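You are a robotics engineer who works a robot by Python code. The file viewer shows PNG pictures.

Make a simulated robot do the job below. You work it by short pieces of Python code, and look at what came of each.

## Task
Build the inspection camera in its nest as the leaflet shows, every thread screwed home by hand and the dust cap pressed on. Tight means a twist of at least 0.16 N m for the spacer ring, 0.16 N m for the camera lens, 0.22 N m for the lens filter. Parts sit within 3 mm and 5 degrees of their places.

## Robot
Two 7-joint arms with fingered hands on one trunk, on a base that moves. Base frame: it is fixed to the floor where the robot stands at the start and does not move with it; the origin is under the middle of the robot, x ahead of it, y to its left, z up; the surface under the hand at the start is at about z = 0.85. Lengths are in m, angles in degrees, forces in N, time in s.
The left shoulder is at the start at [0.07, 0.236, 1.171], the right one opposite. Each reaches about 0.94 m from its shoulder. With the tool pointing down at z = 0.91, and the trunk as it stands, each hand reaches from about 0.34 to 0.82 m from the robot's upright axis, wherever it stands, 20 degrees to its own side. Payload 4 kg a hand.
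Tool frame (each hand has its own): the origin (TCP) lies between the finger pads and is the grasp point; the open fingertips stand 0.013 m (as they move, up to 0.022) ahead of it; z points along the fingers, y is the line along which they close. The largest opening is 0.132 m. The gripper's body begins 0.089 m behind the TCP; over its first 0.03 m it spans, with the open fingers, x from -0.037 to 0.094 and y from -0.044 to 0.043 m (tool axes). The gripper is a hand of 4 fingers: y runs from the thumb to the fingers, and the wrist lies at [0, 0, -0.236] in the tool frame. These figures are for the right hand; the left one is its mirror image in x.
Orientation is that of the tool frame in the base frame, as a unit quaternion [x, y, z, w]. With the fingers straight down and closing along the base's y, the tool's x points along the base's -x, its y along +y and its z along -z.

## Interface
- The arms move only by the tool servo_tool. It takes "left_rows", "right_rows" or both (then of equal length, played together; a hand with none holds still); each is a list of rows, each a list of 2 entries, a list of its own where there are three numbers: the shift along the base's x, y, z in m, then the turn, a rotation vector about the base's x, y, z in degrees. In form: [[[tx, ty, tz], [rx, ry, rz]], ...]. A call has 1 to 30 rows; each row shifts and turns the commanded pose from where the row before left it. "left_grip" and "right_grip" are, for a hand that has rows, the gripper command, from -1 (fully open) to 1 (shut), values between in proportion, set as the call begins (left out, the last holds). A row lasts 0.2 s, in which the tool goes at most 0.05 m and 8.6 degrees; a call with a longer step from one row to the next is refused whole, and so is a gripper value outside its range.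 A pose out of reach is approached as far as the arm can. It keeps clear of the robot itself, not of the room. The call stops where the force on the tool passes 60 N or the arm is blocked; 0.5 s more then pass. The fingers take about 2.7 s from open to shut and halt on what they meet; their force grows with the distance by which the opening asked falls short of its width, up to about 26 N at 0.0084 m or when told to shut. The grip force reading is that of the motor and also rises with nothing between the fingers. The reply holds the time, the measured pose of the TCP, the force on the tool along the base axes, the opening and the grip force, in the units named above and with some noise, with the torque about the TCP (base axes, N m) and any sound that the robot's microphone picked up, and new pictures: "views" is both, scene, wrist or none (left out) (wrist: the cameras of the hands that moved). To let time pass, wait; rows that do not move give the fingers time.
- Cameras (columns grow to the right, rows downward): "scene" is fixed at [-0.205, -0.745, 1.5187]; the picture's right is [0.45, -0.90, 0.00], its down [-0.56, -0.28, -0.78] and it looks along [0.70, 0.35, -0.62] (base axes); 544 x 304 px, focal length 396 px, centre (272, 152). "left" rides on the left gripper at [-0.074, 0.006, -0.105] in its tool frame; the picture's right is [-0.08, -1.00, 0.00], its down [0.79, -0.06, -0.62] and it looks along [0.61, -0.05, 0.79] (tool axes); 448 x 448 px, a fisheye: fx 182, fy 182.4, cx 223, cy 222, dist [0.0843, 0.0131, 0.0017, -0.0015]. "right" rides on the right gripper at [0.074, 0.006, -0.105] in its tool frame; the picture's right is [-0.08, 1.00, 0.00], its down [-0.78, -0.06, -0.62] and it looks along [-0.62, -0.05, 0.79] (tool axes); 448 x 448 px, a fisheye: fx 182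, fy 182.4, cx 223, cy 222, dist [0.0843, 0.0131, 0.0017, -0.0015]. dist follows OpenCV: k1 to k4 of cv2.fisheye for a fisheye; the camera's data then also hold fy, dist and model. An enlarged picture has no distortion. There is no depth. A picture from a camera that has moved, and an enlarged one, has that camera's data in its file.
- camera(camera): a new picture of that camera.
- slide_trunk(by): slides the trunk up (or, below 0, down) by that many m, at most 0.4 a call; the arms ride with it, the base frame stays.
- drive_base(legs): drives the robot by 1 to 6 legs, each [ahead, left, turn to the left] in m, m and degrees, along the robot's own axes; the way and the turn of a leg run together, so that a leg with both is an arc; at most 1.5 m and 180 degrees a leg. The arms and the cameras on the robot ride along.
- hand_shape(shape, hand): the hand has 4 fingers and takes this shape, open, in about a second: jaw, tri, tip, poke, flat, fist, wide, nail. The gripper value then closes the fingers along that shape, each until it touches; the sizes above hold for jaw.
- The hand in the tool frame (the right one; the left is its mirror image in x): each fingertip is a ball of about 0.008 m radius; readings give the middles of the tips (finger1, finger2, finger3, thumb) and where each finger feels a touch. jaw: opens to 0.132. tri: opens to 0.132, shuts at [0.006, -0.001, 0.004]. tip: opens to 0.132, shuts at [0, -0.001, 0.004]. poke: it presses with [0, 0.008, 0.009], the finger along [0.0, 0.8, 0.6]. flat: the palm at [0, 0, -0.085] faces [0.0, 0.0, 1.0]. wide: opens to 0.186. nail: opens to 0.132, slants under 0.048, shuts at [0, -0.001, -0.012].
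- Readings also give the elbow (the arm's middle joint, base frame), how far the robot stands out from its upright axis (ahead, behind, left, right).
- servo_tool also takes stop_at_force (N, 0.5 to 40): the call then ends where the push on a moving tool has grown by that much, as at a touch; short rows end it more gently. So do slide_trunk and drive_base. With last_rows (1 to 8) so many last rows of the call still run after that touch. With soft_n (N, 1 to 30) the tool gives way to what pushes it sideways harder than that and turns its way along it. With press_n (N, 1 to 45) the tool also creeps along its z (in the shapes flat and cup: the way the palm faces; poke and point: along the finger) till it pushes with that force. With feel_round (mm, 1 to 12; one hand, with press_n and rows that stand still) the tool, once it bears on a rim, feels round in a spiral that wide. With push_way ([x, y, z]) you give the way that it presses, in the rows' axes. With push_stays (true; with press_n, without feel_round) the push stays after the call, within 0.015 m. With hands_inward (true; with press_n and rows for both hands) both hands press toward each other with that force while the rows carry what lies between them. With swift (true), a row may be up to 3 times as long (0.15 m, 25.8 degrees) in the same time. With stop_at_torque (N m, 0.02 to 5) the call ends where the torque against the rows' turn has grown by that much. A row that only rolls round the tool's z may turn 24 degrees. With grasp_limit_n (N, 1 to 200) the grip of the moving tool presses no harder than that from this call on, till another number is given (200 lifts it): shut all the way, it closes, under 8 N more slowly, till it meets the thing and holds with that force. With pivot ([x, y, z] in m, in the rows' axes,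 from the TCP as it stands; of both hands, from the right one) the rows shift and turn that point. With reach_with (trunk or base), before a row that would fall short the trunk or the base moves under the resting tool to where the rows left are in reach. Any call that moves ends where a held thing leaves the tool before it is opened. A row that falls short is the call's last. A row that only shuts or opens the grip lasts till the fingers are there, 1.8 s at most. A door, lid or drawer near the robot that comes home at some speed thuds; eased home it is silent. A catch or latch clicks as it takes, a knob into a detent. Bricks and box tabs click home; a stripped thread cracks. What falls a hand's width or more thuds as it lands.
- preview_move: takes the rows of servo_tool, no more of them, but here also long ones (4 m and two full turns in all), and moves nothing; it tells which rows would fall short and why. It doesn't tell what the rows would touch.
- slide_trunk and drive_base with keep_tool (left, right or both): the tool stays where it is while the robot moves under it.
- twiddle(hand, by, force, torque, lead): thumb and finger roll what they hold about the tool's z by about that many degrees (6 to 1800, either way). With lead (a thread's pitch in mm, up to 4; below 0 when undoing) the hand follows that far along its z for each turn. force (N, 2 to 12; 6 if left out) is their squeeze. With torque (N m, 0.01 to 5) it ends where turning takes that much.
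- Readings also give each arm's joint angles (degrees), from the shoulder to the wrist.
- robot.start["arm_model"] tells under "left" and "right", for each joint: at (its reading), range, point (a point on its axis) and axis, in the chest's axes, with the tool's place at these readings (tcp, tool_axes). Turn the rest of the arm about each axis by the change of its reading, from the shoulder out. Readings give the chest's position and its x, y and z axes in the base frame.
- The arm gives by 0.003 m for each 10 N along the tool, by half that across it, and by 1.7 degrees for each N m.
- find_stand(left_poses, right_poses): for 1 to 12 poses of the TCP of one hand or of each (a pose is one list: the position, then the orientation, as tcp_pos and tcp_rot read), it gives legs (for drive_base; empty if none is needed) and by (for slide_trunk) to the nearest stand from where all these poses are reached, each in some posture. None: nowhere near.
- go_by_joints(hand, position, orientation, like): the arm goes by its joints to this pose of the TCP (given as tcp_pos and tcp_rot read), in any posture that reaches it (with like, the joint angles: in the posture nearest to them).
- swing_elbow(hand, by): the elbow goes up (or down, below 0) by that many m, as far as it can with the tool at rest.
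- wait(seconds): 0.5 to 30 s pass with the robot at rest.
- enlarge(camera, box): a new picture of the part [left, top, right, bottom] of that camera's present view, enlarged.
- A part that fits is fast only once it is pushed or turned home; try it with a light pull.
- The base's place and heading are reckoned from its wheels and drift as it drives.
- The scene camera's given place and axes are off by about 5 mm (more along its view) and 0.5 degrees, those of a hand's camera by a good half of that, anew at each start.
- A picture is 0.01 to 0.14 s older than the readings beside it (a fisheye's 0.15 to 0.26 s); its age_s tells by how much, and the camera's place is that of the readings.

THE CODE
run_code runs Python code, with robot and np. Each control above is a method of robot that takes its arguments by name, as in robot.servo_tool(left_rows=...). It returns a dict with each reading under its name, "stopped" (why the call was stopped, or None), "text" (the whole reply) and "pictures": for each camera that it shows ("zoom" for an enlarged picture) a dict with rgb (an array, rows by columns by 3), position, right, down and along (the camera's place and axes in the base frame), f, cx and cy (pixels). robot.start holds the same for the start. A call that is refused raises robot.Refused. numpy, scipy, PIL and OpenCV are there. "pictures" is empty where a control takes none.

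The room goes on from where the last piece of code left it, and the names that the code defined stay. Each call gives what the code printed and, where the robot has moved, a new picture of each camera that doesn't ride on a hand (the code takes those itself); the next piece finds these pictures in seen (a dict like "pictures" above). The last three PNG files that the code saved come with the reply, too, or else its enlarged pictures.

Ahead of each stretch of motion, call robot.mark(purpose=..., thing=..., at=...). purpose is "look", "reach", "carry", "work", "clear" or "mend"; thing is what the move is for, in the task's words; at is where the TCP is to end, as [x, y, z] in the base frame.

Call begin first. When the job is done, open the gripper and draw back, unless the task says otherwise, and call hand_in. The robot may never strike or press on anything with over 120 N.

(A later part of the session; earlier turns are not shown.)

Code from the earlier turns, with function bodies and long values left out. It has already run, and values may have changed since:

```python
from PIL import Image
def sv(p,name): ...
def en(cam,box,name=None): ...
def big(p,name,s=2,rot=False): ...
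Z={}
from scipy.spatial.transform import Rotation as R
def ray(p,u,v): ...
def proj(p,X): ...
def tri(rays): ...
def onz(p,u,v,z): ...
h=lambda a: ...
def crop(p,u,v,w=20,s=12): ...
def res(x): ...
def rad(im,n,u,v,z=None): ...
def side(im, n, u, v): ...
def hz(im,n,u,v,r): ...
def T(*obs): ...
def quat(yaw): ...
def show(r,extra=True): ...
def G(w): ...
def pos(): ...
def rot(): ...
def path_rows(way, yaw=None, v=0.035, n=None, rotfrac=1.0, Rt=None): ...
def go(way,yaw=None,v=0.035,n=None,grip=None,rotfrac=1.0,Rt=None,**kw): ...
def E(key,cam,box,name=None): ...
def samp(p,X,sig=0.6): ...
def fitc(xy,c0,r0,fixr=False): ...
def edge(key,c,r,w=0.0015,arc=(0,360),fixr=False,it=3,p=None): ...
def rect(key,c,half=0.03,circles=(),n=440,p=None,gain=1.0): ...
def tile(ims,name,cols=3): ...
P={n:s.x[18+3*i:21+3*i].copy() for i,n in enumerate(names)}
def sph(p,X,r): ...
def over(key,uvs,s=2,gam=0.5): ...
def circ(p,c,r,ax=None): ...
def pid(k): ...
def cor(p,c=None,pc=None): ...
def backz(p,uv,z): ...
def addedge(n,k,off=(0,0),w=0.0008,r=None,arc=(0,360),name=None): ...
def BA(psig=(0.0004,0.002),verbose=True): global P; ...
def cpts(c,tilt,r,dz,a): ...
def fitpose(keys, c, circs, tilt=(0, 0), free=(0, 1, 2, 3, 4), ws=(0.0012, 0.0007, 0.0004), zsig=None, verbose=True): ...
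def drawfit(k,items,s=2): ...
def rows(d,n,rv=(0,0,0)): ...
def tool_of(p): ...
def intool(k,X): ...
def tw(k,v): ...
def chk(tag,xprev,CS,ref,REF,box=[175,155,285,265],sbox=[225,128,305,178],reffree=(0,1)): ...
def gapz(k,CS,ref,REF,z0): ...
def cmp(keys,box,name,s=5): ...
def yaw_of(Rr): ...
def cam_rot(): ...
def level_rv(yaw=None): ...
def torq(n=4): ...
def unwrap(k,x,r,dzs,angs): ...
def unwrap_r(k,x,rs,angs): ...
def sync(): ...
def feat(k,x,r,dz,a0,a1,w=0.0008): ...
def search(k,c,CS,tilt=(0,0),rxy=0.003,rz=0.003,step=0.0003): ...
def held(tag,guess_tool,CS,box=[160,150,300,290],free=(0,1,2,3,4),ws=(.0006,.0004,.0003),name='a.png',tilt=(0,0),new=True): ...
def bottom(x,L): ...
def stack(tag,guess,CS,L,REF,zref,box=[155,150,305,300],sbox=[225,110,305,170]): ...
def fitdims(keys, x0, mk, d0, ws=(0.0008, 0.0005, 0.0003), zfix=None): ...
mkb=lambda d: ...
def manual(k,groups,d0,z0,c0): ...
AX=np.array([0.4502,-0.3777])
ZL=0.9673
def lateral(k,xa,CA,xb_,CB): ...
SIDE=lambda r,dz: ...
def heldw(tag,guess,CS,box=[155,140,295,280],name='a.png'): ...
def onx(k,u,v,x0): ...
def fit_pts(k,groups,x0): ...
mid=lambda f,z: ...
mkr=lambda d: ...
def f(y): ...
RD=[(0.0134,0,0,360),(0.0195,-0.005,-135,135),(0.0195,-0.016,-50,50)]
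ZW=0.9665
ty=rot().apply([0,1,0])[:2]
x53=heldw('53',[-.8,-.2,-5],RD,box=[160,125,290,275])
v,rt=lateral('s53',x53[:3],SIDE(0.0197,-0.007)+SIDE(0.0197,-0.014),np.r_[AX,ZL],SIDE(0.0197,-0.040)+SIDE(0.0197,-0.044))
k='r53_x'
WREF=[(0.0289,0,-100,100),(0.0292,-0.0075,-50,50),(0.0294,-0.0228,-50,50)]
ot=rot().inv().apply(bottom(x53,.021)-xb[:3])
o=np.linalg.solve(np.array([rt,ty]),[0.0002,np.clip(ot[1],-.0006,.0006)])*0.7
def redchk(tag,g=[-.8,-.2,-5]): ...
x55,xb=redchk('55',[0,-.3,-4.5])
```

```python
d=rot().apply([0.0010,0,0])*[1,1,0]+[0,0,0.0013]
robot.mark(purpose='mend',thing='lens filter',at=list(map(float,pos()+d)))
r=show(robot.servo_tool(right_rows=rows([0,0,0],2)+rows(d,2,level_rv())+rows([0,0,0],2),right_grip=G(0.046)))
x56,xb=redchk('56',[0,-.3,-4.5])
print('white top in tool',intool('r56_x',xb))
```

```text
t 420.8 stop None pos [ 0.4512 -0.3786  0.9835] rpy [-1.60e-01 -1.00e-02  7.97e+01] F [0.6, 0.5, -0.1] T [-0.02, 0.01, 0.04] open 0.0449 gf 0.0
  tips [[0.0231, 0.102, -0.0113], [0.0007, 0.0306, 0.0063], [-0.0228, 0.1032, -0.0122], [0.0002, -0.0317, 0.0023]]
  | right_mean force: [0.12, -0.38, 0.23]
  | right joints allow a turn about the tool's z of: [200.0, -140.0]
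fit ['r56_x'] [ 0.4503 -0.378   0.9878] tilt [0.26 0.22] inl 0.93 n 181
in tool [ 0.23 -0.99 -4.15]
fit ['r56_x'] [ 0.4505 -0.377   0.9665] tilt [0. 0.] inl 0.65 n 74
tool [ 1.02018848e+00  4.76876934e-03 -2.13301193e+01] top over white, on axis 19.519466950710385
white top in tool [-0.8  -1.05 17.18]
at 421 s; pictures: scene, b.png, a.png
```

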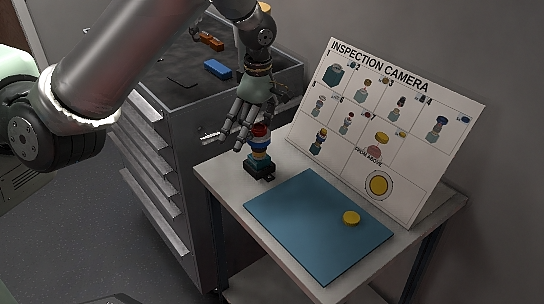

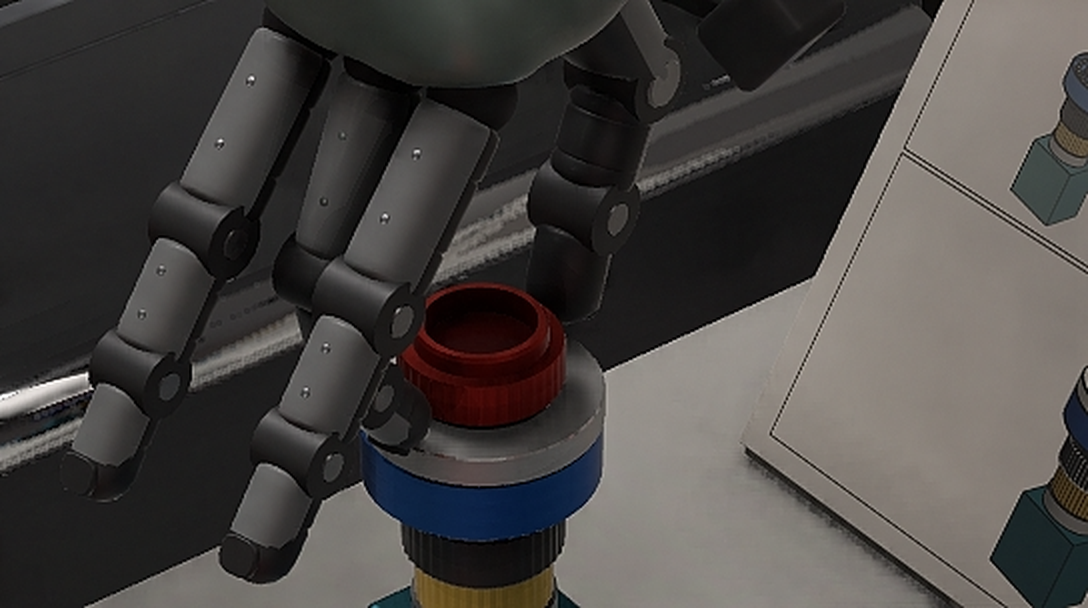

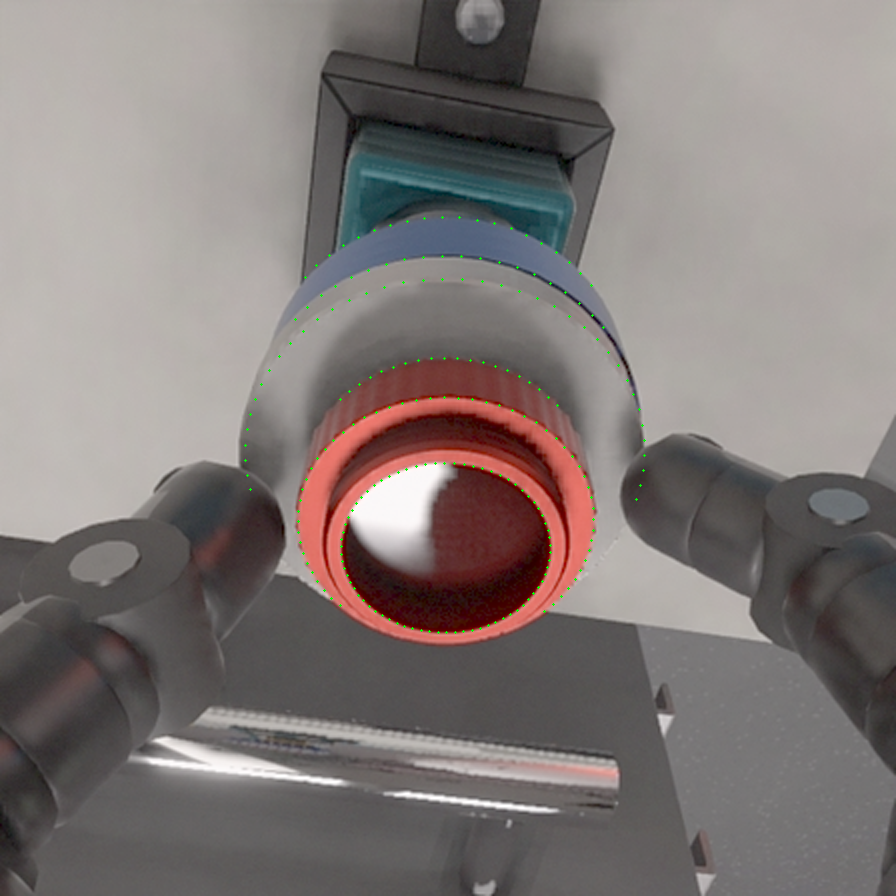

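```python
robot.mark(purpose='work',thing='lens filter',at=list(map(float,pos())))
r=show(robot.twiddle(hand='right',by=720,force=8,torque=0.29,lead=0.1))
x57,xb=redchk('57',[0,-.3,-3])
print('white top in tool',intool('r57_x',xb))
```

```text
t 462.4 stop None pos [ 0.4519 -0.3791  0.9821] rpy [  -0.47   -0.21 -100.87] F [-0.6, 0.5, -0.3] T [-0.01, -0.01, 0.04] open 0.0461 gf 0.0
  tips [[0.0231, 0.102, -0.0113], [0.0001, 0.0319, 0.005], [-0.0233, 0.1009, -0.0104], [0.0004, -0.0315, 0.004]]
  | right_mean force: [-0.06, 0.31, 0.09]
  | fingers rolled: 720.0
  | strokes: 5
fit ['r57_x'] [ 0.4505 -0.3774  0.9855] tilt [-0.66  0.18] inl 0.88 n 182
in tool [ 1.12 -0.84 -3.56]
fit ['r57_x'] [ 0.4505 -0.3781  0.9665] tilt [0. 0.] inl 0.65 n 85
tool [  0.61348314  -0.27357654 -18.97151877] top over white, on axis 18.051728916909425
white top in tool [ 0.48 -0.56 15.41]
at 462 s; pictures: scene, b.png, a.png
```

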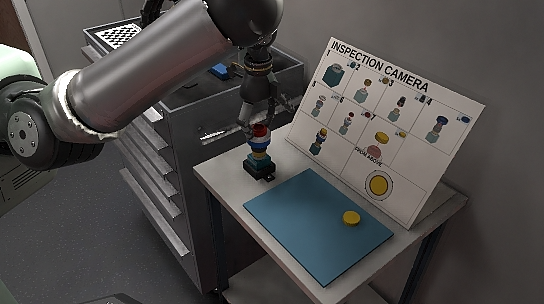

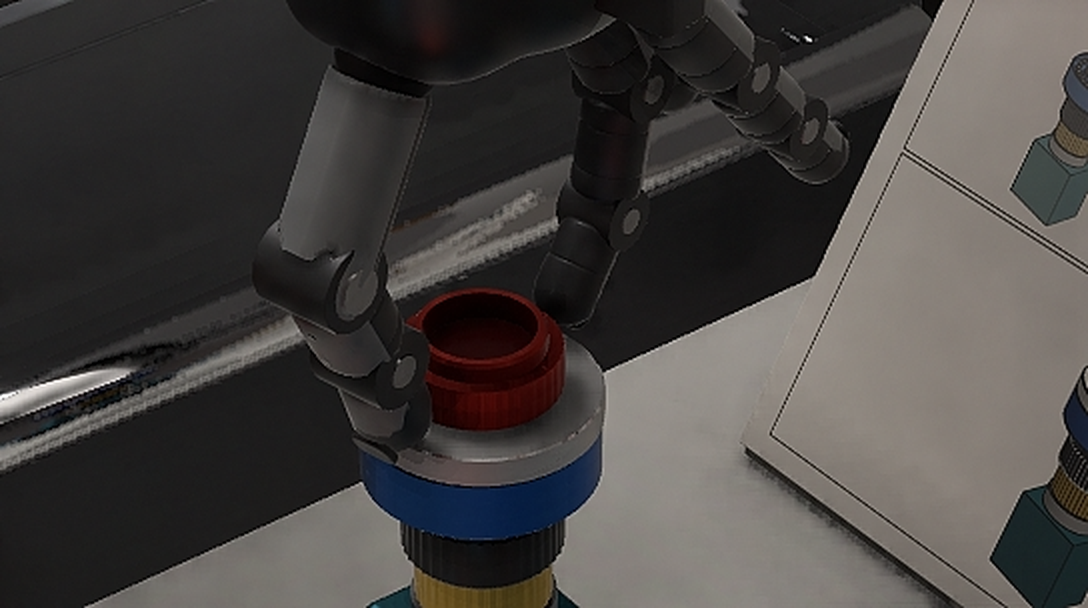

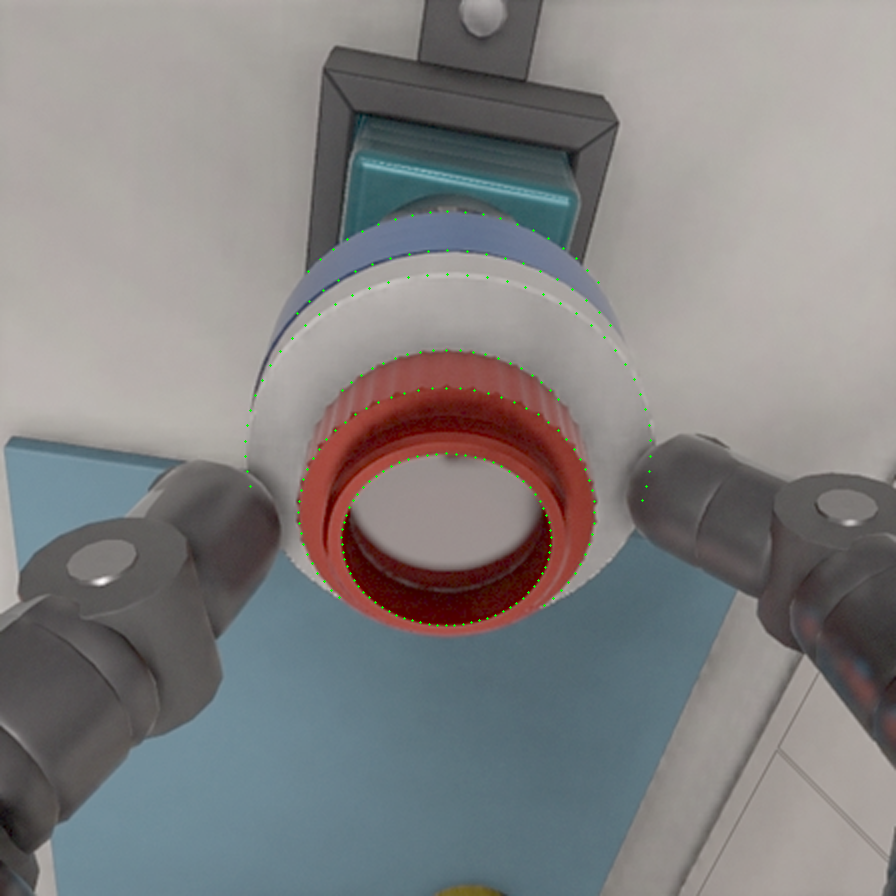

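```python
d=rot().apply([0.0005,0,0])*[1,1,0]+[0,0,0.0006]
r=show(robot.servo_tool(right_rows=rows(d,1,level_rv())))
r=show(robot.twiddle(hand='right',by=1080,force=11,torque=0.29,lead=0.05))
x58,xb=redchk('58',[0,-.3,-2.5])
print('white top in tool',intool('r58_x',xb))
```

```text
t 463.1 stop None pos [ 0.4507 -0.3772  0.983 ] rpy [  -0.26    0.22 -100.87] F [-0.2, -0.1, 0.6] T [0.02, 0.0, 0.01] open 0.0461 gf 0.0
  tips [[0.0231, 0.102, -0.0113], [0.0001, 0.0319, 0.005], [-0.0233, 0.1009, -0.0104], [0.0004, -0.0315, 0.004]]
  | right joints allow a turn about the tool's z of: [20.0, -330.0]
t 552.1 stop it turns too hard, or the strokes slip, at about 0.25 N m pos [ 0.4485 -0.37    0.9949] rpy [ 0.91  1.49 -0.45] F [-0.8, 0.4, -0.2] T [-0.01, -0.02, 0.01] open 0.0466 gf 0.0
  tips [[0.0231, 0.102, -0.0113], [-0.0003, 0.0318, 0.0048], [-0.0232, 0.1006, -0.0109], [-0.0001, -0.0323, 0.0041]]
  | right_mean force: [-0.03, 0.29, 0.62]
  | fingers rolled: 687.0
  | strokes: 9
  | stopped: it turns too hard, or the strokes slip, at about 0.25 N m
fit ['r58_x'] [ 0.4453 -0.3754  0.9921] tilt [ 5.68 -0.91] inl 0.63 n 147
in tool [ 0.69 -7.05  2.29]
fit ['r58_x'] [ 0.4472 -0.3758  0.9665] tilt [0. 0.] inl 0.5 n 74
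tool [  2.56242295   0.82422678 -25.5777813 ] top over white, on axis 23.393848837778176
white top in tool [-1.87 -7.88 27.87]
at 552 s; pictures: scene, b.png, a.png
```

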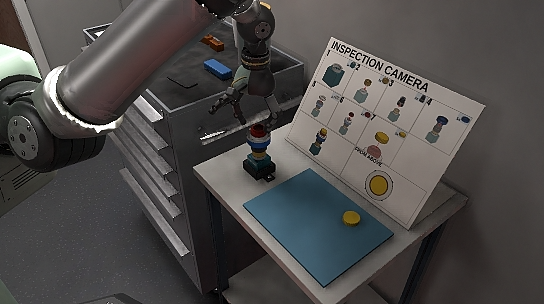

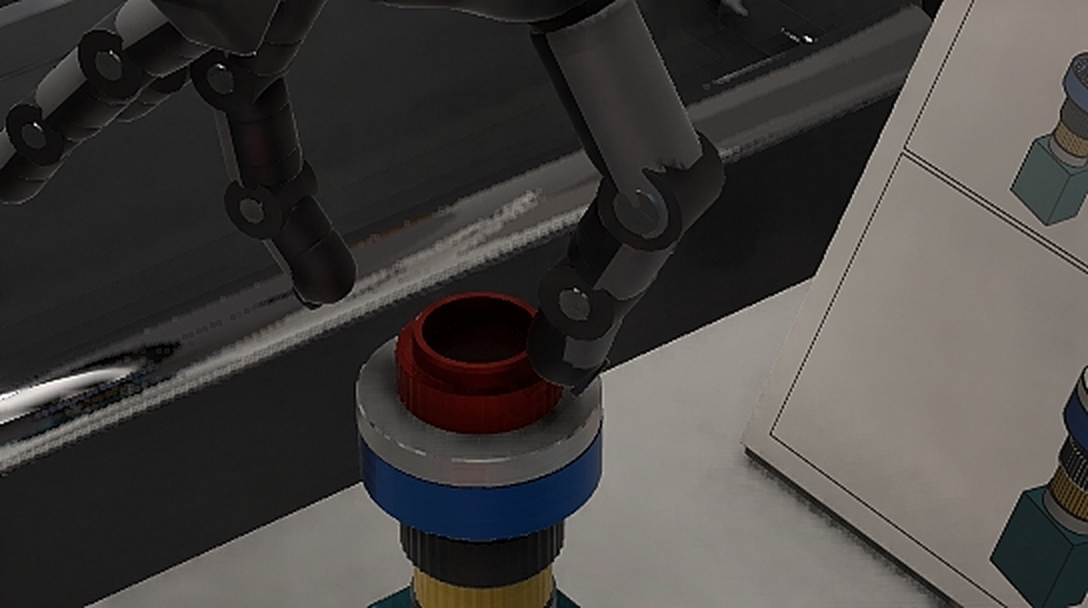

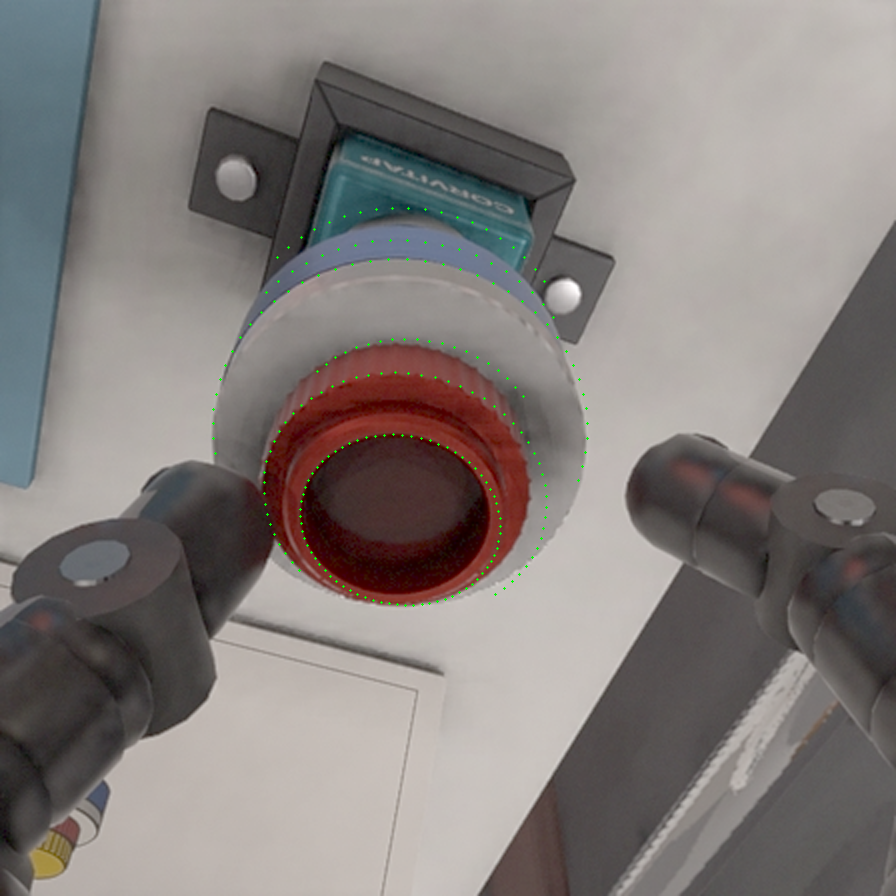

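```python
E('s59','scene',[238,118,288,160]);k='s59'
xw=fitpose([k],search(k,np.r_[AX,ZW],[(0.0289,0,-120,60),(0.0292,-0.0075,-60,60)],rz=0,rxy=.002),{k:[(0.0289,0,-120,60),(0.0292,-0.0075,-60,60)]},free=(0,1),ws=(.0006,.0004))
xl=fitpose([k],np.r_[AX,ZL],{k:[(0.0197,-0.0448,-80,80)]},free=(0,1),ws=(.001,.0005))
RS=[(0.0134,0,-180,40),(0.0195,-0.005,-110,30),(0.0195,-0.016,-70,40)]
xr=fitpose([k],search(k,np.r_[xl[:2],ZL+0.0165],RS,rz=.002,rxy=.0006),{k:RS},free=(0,1,2),ws=(.0005,.0003))
xr2=fitpose([k],np.r_[xl[:2],ZL+0.0165],{k:RS},free=(2,),ws=(.001,.0005,.0003))
Image.fromarray(drawfit(k,[(xw,[(0.0289,0,-120,60)]),(xr2,RS),(xl,[(0.0197,-0.0448,-80,80)])])).save('a.png')
E('l59','left',[300,170,370,240],'b.png')
k='r58_x';c=search(k,np.r_[0.449,-0.377,0.984],RD,rxy=.004,rz=.004);x58=fitpose([k],c,{k:RD},ws=(.0006,.0004));print(intool(k,x58))
```

```text
fit ['s59'] [ 0.4519 -0.3754  0.9665] tilt [0. 0.] inl 0.64 n 73
fit ['s59'] [ 0.4503 -0.3767  0.9673] tilt [0. 0.] inl 1.0 n 40
fit ['s59'] [ 0.4509 -0.3764  0.9838] tilt [0. 0.] inl 0.96 n 114
fit ['s59'] [ 0.4503 -0.3767  0.9843] tilt [0. 0.] inl 0.96 n 114
fit ['r58_x'] [ 0.4491 -0.3766  0.9844] tilt [-0.22 -0.16] inl 0.92 n 180
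[-3.35 -8.35  9.95]
at 552 s; pictures: a.png, b.png
```

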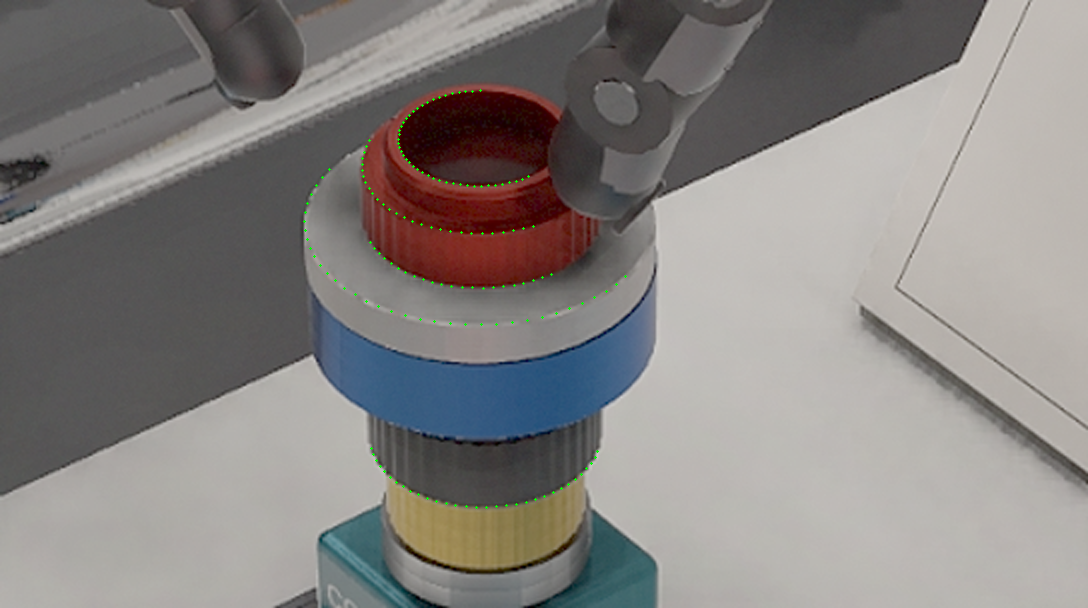

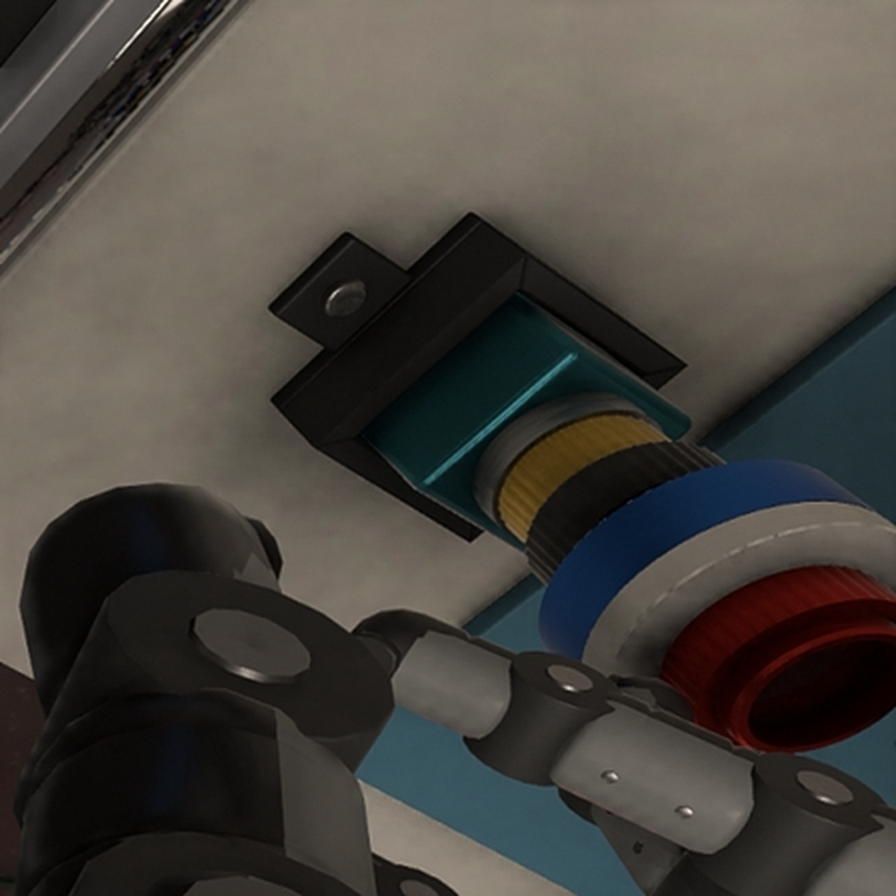

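```python
sync();t,Rt=tool_of(Z['r58_x'])
top=pos()+rot().apply(intool('r58_x',x58)/1000)
Rn=R.from_quat(quat(5))*R.from_euler('x',-1.2,degrees=True)
tg=top-Rn.apply([0,-0.0006,-0.0018]);print(top,tg)
robot.mark(purpose='mend',thing='lens filter',at=list(map(float,tg)))
r=show(robot.hand_shape(shape='jaw',hand='right'))
sync()
r=go([tg],Rt=Rn,n=7,grip=G(0.052))
r=show(robot.wait(seconds=0.6))
x60,xb=redchk('60',[0,-.6,-2])
print('white top in tool',intool('r60_x',xb))
```

```text
[ 0.45033013 -0.37739353  0.98454975] [ 0.45027456 -0.37675839  0.98276271]
t 553.0 stop None pos [ 0.4485 -0.37    0.9949] rpy [ 0.91  1.49 -0.45] F [-0.3, -0.3, 1.0] T [-0.01, 0.01, -0.02] open 0.1313 gf 0.0
  tips [[0.0228, 0.0752, 0.0052], [0.0003, 0.0718, 0.0061], [-0.0229, 0.0781, 0.0038], [0.0, -0.0725, 0.0049]]
t 554.9 stop None pos [ 0.451  -0.3775  0.9822] rpy [0.93 0.19 5.16] F [-0.6, -0.3, -1.2] T [-0.02, -0.03, -0.01] open 0.0546 gf 0.0
  tips [[0.0229, 0.0329, 0.005], [-0.0004, 0.0338, 0.0065], [-0.0226, 0.034, 0.0063], [-0.0002, -0.0384, 0.0044]]
  | right joints allow a turn about the tool's z of: [130.0, -220.0]
t 555.5 stop None pos [ 0.4509 -0.3776  0.9822] rpy [0.93 0.19 5.16] F [-0.1, -0.9, 1.0] T [0.01, -0.01, -0.02] open 0.0528 gf 0.0
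  tips [[0.0229, 0.0329, 0.005], [-0.0004, 0.0338, 0.0065], [-0.023, 0.034, 0.0057], [0.0004, -0.037, 0.004]]
  | right_mean force: [-0.19, -0.1, 0.17]
fit ['r60_x'] [ 0.4495 -0.3782  0.984 ] tilt [ 0.06 -0.15] inl 0.93 n 182
in tool [ 0.31 -0.99 -2.39]
fit ['r60_x'] [ 0.4502 -0.3779  0.9665] tilt [0. 0.] inl 0.77 n 86
tool [  0.74798634   0.06039171 -17.45541555] top over white, on axis 16.369169675505056
white top in tool [-0.44 -1.08 15.07]
at 556 s; pictures: scene, b.png, a.png
```

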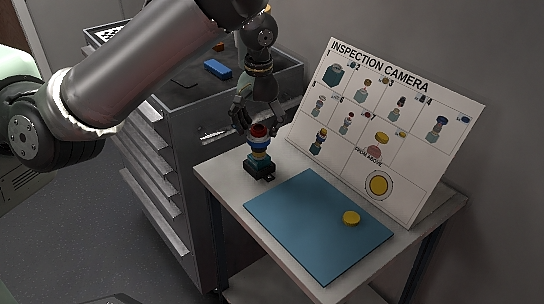

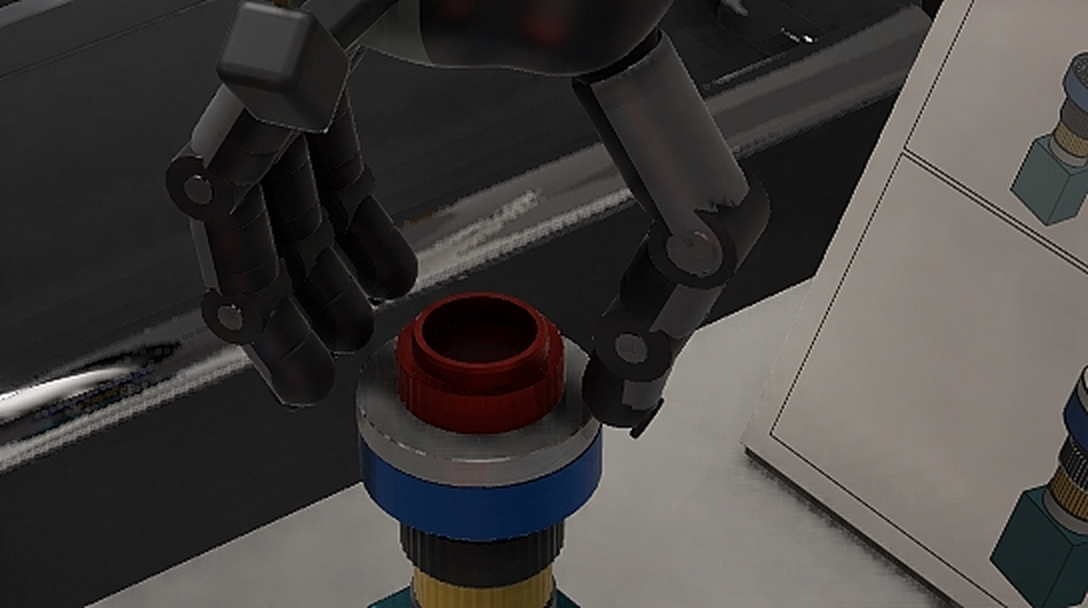

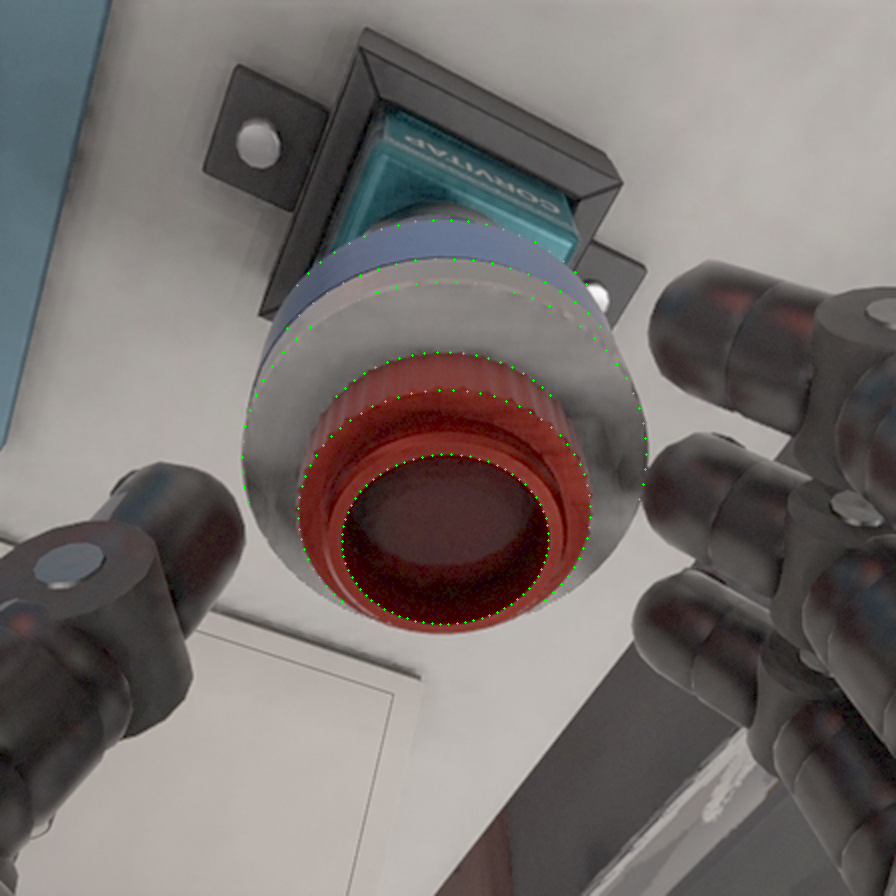

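```python
r=show(robot.servo_tool(right_rows=rows([0,0,0.0008],1)))
r=show(robot.servo_tool(right_rows=rows([0,0,0],14),right_grip=1,grasp_limit_n=12))
x61,xb=redchk('61',[0,-.6,-2])
```

```text
t 556.0 stop None pos [ 0.4505 -0.3767  0.9826] rpy [0.93 0.19 5.16] F [-0.3, 0.6, 0.3] T [0.02, -0.04, 0.02] open 0.0526 gf 0.0
  tips [[0.0229, 0.0329, 0.005], [0.0002, 0.0342, 0.0051], [-0.023, 0.034, 0.0057], [0.0009, -0.0359, 0.0039]]
  | right joints allow a turn about the tool's z of: [130.0, -220.0]
t 559.5 stop None pos [ 0.4504 -0.3767  0.9825] rpy [1.05 0.3  5.16] F [-0.7, -0.6, -0.4] T [0.02, -0.02, 0.01] open 0.0246 gf 11.0
  tips [[0.0232, 0.0068, 0.0043], [0.0002, 0.0252, 0.0046], [-0.0234, 0.013, 0.0052], [0.0004, -0.0281, 0.0044]]
  | right_mean force: [-0.22, -0.08, 0.09]
  | right_touch: [[0.0163, 0.0043, 0.0048], [0.001, 0.0184, 0.0052], [-0.0185, 0.0097, 0.0049], [-0.0003, -0.0211, 0.0041]]
  | right joints allow a turn about the tool's z of: [130.0, -220.0]
fit ['r61_x'] [ 0.4492 -0.3768  0.9843] tilt [ 0.1  -0.05] inl 0.87 n 163
in tool [-0.49 -1.34 -1.55]
fit ['r61_x'] [ 0.4499 -0.3765  0.9665] tilt [0. 0.] inl 0.65 n 77
tool [  0.79235756   0.13771941 -17.78315707] top over white, on axis 16.779339182038775
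at 560 s; pictures: scene, b.png, a.png
```

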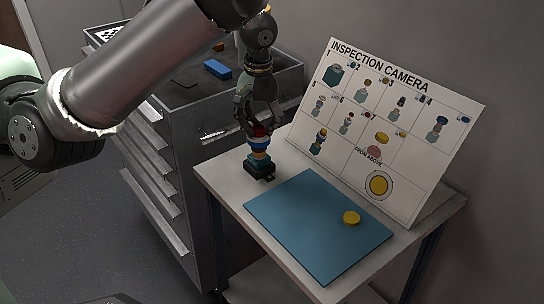

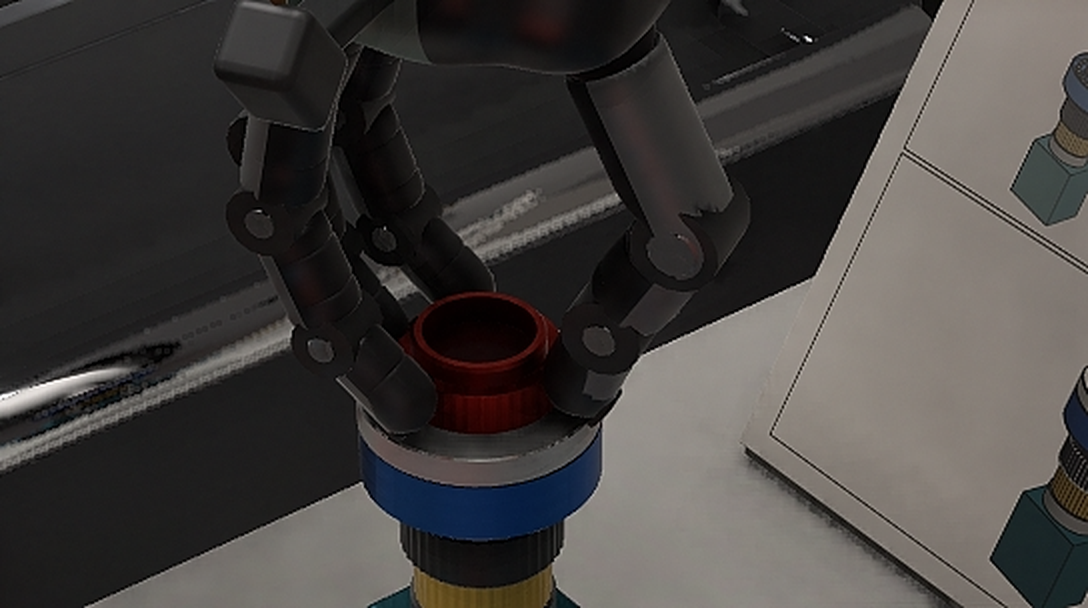

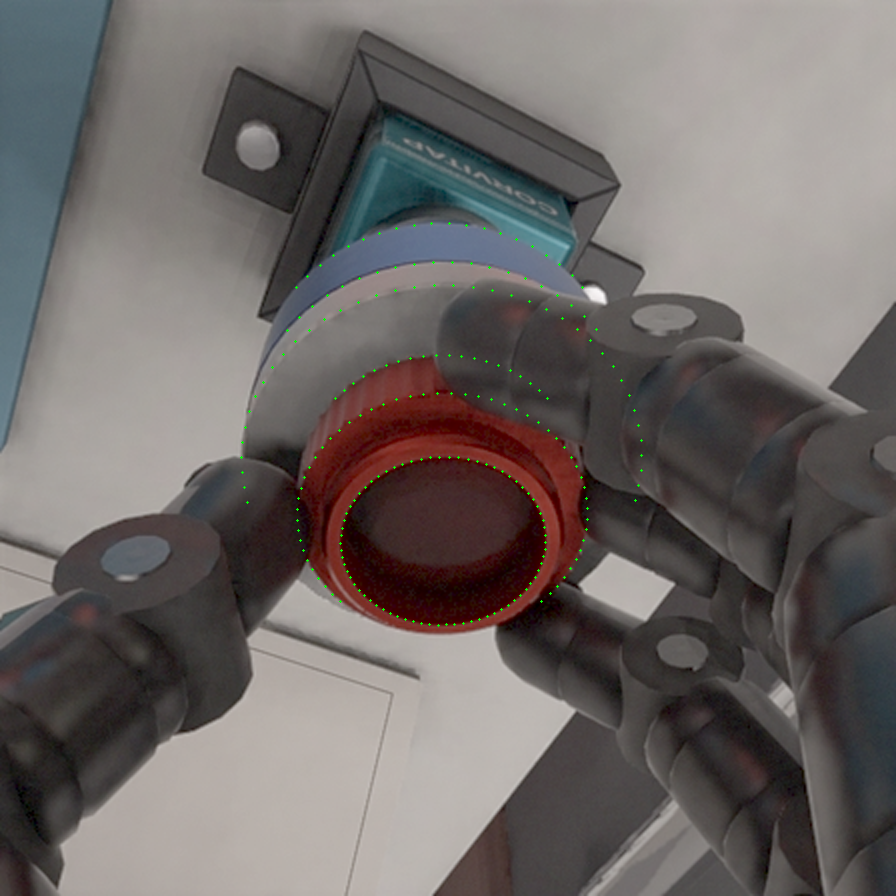

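```python
robot.mark(purpose='work',thing='lens filter',at=list(map(float,pos())))
r=show(robot.servo_tool(right_rows=rows([0,0,-0.0004],1)+rows([0,0,0],4),right_grip=1,grasp_limit_n=200))
E('r62_x','right',[160,125,290,275]);E('s62','scene',[238,118,288,160])
r=show(robot.servo_tool(right_rows=rows([0,0,0],20,(0,0,-20)),stop_at_torque=0.28))
torq(2)
E('r63_x','right',[160,125,290,275],'a.png');E('s63','scene',[238,118,288,160])
cmp(['s62','s63'],(130,10,350,300),'b.png',3)
```

```text
t 560.6 stop None pos [ 0.4504 -0.3766  0.9823] rpy [1.04 0.07 5.16] F [0.5, -0.3, -0.3] T [0.06, 0.0, 0.04] open 0.0247 gf 26.1
  tips [[0.0229, 0.0054, 0.0037], [0.0002, 0.0252, 0.0046], [-0.0227, 0.0123, 0.0051], [0.0007, -0.0272, 0.003]]
  | right_mean force: [0.07, -0.17, 0.12]
  | right_touch: [[0.0183, 0.0037, 0.0033], [0.0001, 0.0197, 0.0052], [-0.0191, 0.0096, 0.0051], [0.0002, -0.0201, 0.0024]]
  | right joints allow a turn about the tool's z of: [130.0, -220.0]
t 562.4 stop stopped in row 6 (right hand): the torque grew by the amount asked; the commanded pose is now the measured one pos [ 0.4496 -0.378   0.9821] rpy [1.38 0.22 0.92] F [1.3, -1.5, 0.0] T [0.04, 0.0, 0.25] open 0.0245 gf 26.0
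  tips [[0.023, 0.0044, 0.0054], [-0.0002, 0.0237, 0.0049], [-0.0227, 0.0123, 0.0051], [0.0007, -0.0272, 0.003]]
  | right_touch: [[0.0185, 0.0031, 0.0049], [-0.0002, 0.0187, 0.0055], [-0.0187, 0.0082, 0.005], [0.0004, -0.0196, 0.0026]]
  | right joints allow a turn about the tool's z of: [120.0, -220.0]
  | stopped in row 6 (right hand): the torque grew by the amount asked; the commanded pose is now the measured one
torque [ 0.03  -0.025  0.255] [0.25, 0.26] F [1.75, -0.96, 0.52]
at 563 s; pictures: scene, a.png, b.png
```

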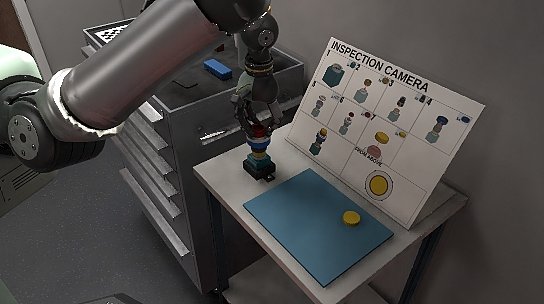

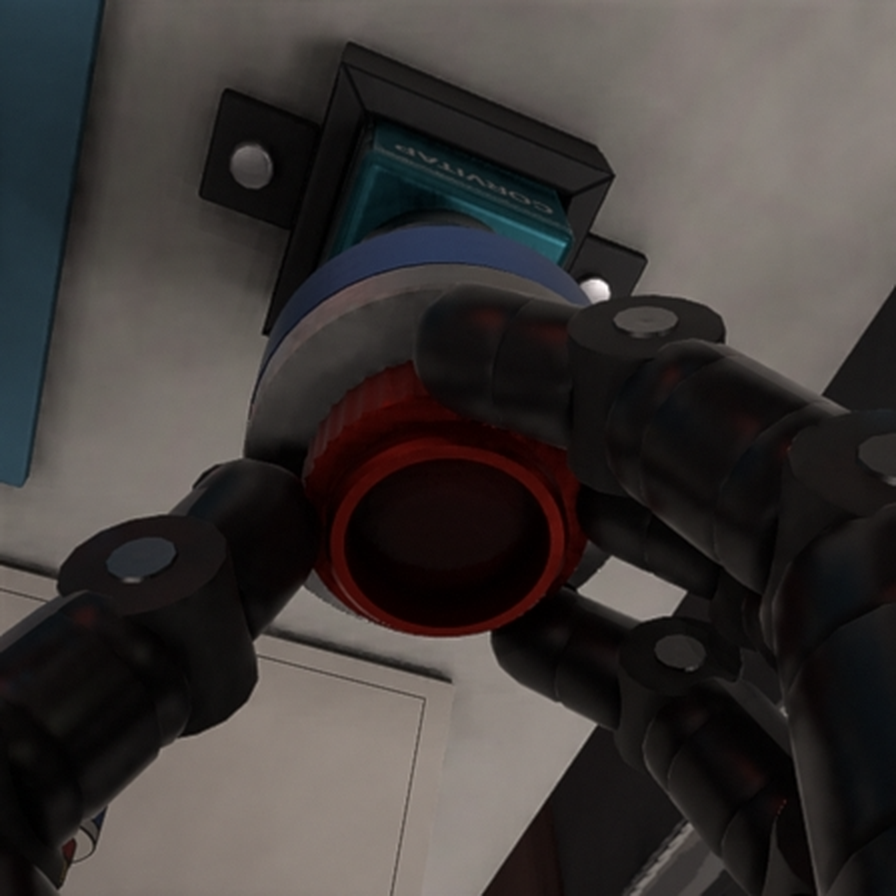

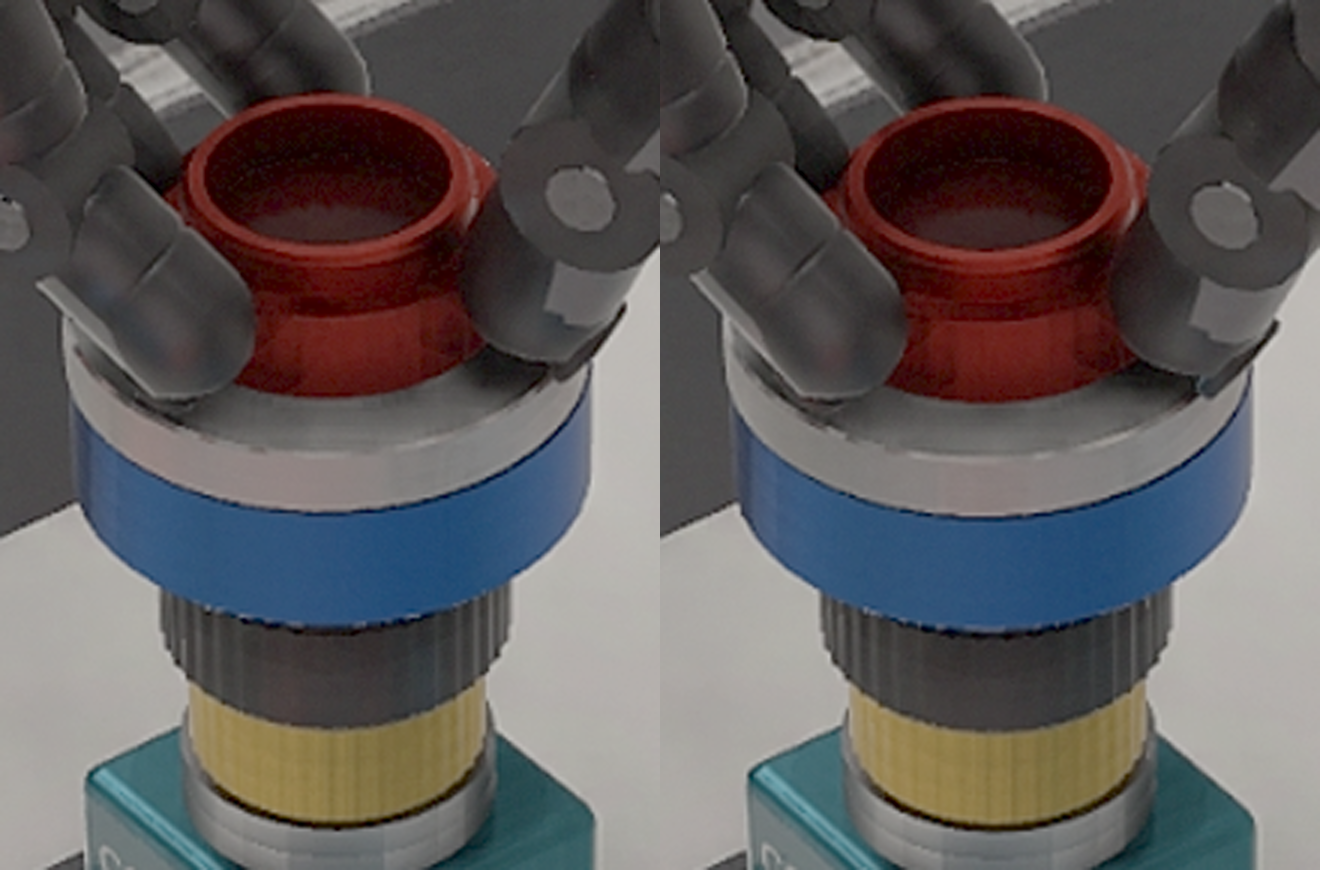

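```python
robot.mark(purpose='clear',thing='lens filter',at=list(map(float,pos())))
r=show(robot.servo_tool(right_rows=rows([0,0,0],1),right_grip=G(0.054)))
sync();p0=pos()
Rn=R.from_quat(quat(-40))*R.from_euler('x',-0.8,degrees=True)
tg=np.r_[P['cap'][:2],0.892]-Rn.apply([0,-0.001,0])
robot.mark(purpose='reach',thing='dust cap',at=list(map(float,tg)))
r=go([p0+[0,0,0.06],tg+[0,0.02,0.13],tg],Rt=Rn,v=0.035)
r=show(robot.wait(seconds=0.5))
CP=[(0.0185,0,0,360),(0.0187,-0.0108,-50,50)]
x64=heldw('64',[0,-1,23],CP,box=[170,140,280,250])
E('s64','scene',[315,185,395,240],'b.png');E('s64b','scene',[225,110,305,185],'c.png')
```

```text
t 565.1 stop None pos [ 0.4491 -0.3779  0.982 ] rpy [1.26 0.22 0.58] F [0.2, 0.8, 0.0] T [-0.01, 0.01, 0.04] open 0.0562 gf 0.0
  tips [[0.0237, 0.0353, 0.0055], [0.0001, 0.0368, 0.006], [-0.0238, 0.0349, 0.0063], [0.0, -0.0394, 0.0038]]
  | right_mean force: [0.68, -0.08, 0.37]
  | right joints allow a turn about the tool's z of: [120.0, -220.0]
t 568.8 stop None pos [ 0.3905 -0.6432  0.8925] rpy [  0.73  -0.34 -40.13] F [-0.1, -0.5, -0.3] T [0.01, 0.02, -0.01] open 0.054 gf 0.2
  tips [[0.0237, 0.0353, 0.0055], [-0.0002, 0.0348, 0.0061], [-0.0229, 0.0347, 0.0052], [0.0005, -0.0376, 0.0038]]
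  | right joints allow a turn about the tool's z of: [130.0, -250.0]
t 569.3 stop None pos [ 0.3906 -0.6433  0.8925] rpy [  0.59  -0.27 -40.13] F [0.3, -0.1, -0.2] T [0.02, 0.0, 0.03] open 0.054 gf 0.1
  tips [[0.0237, 0.0353, 0.0055], [-0.0002, 0.0348, 0.0061], [-0.0229, 0.0347, 0.0052], [0.0005, -0.0376, 0.0038]]
  | right_mean force: [-0.18, -0.33, -0.36]
fit ['r64_x'] [ 0.3889 -0.6429  0.8684] tilt [-0.85 -1.48] inl 0.74 n 107
in tool [ 1.68 -0.92 24.26]
at 569 s; pictures: scene, a.png, b.png, c.png
```

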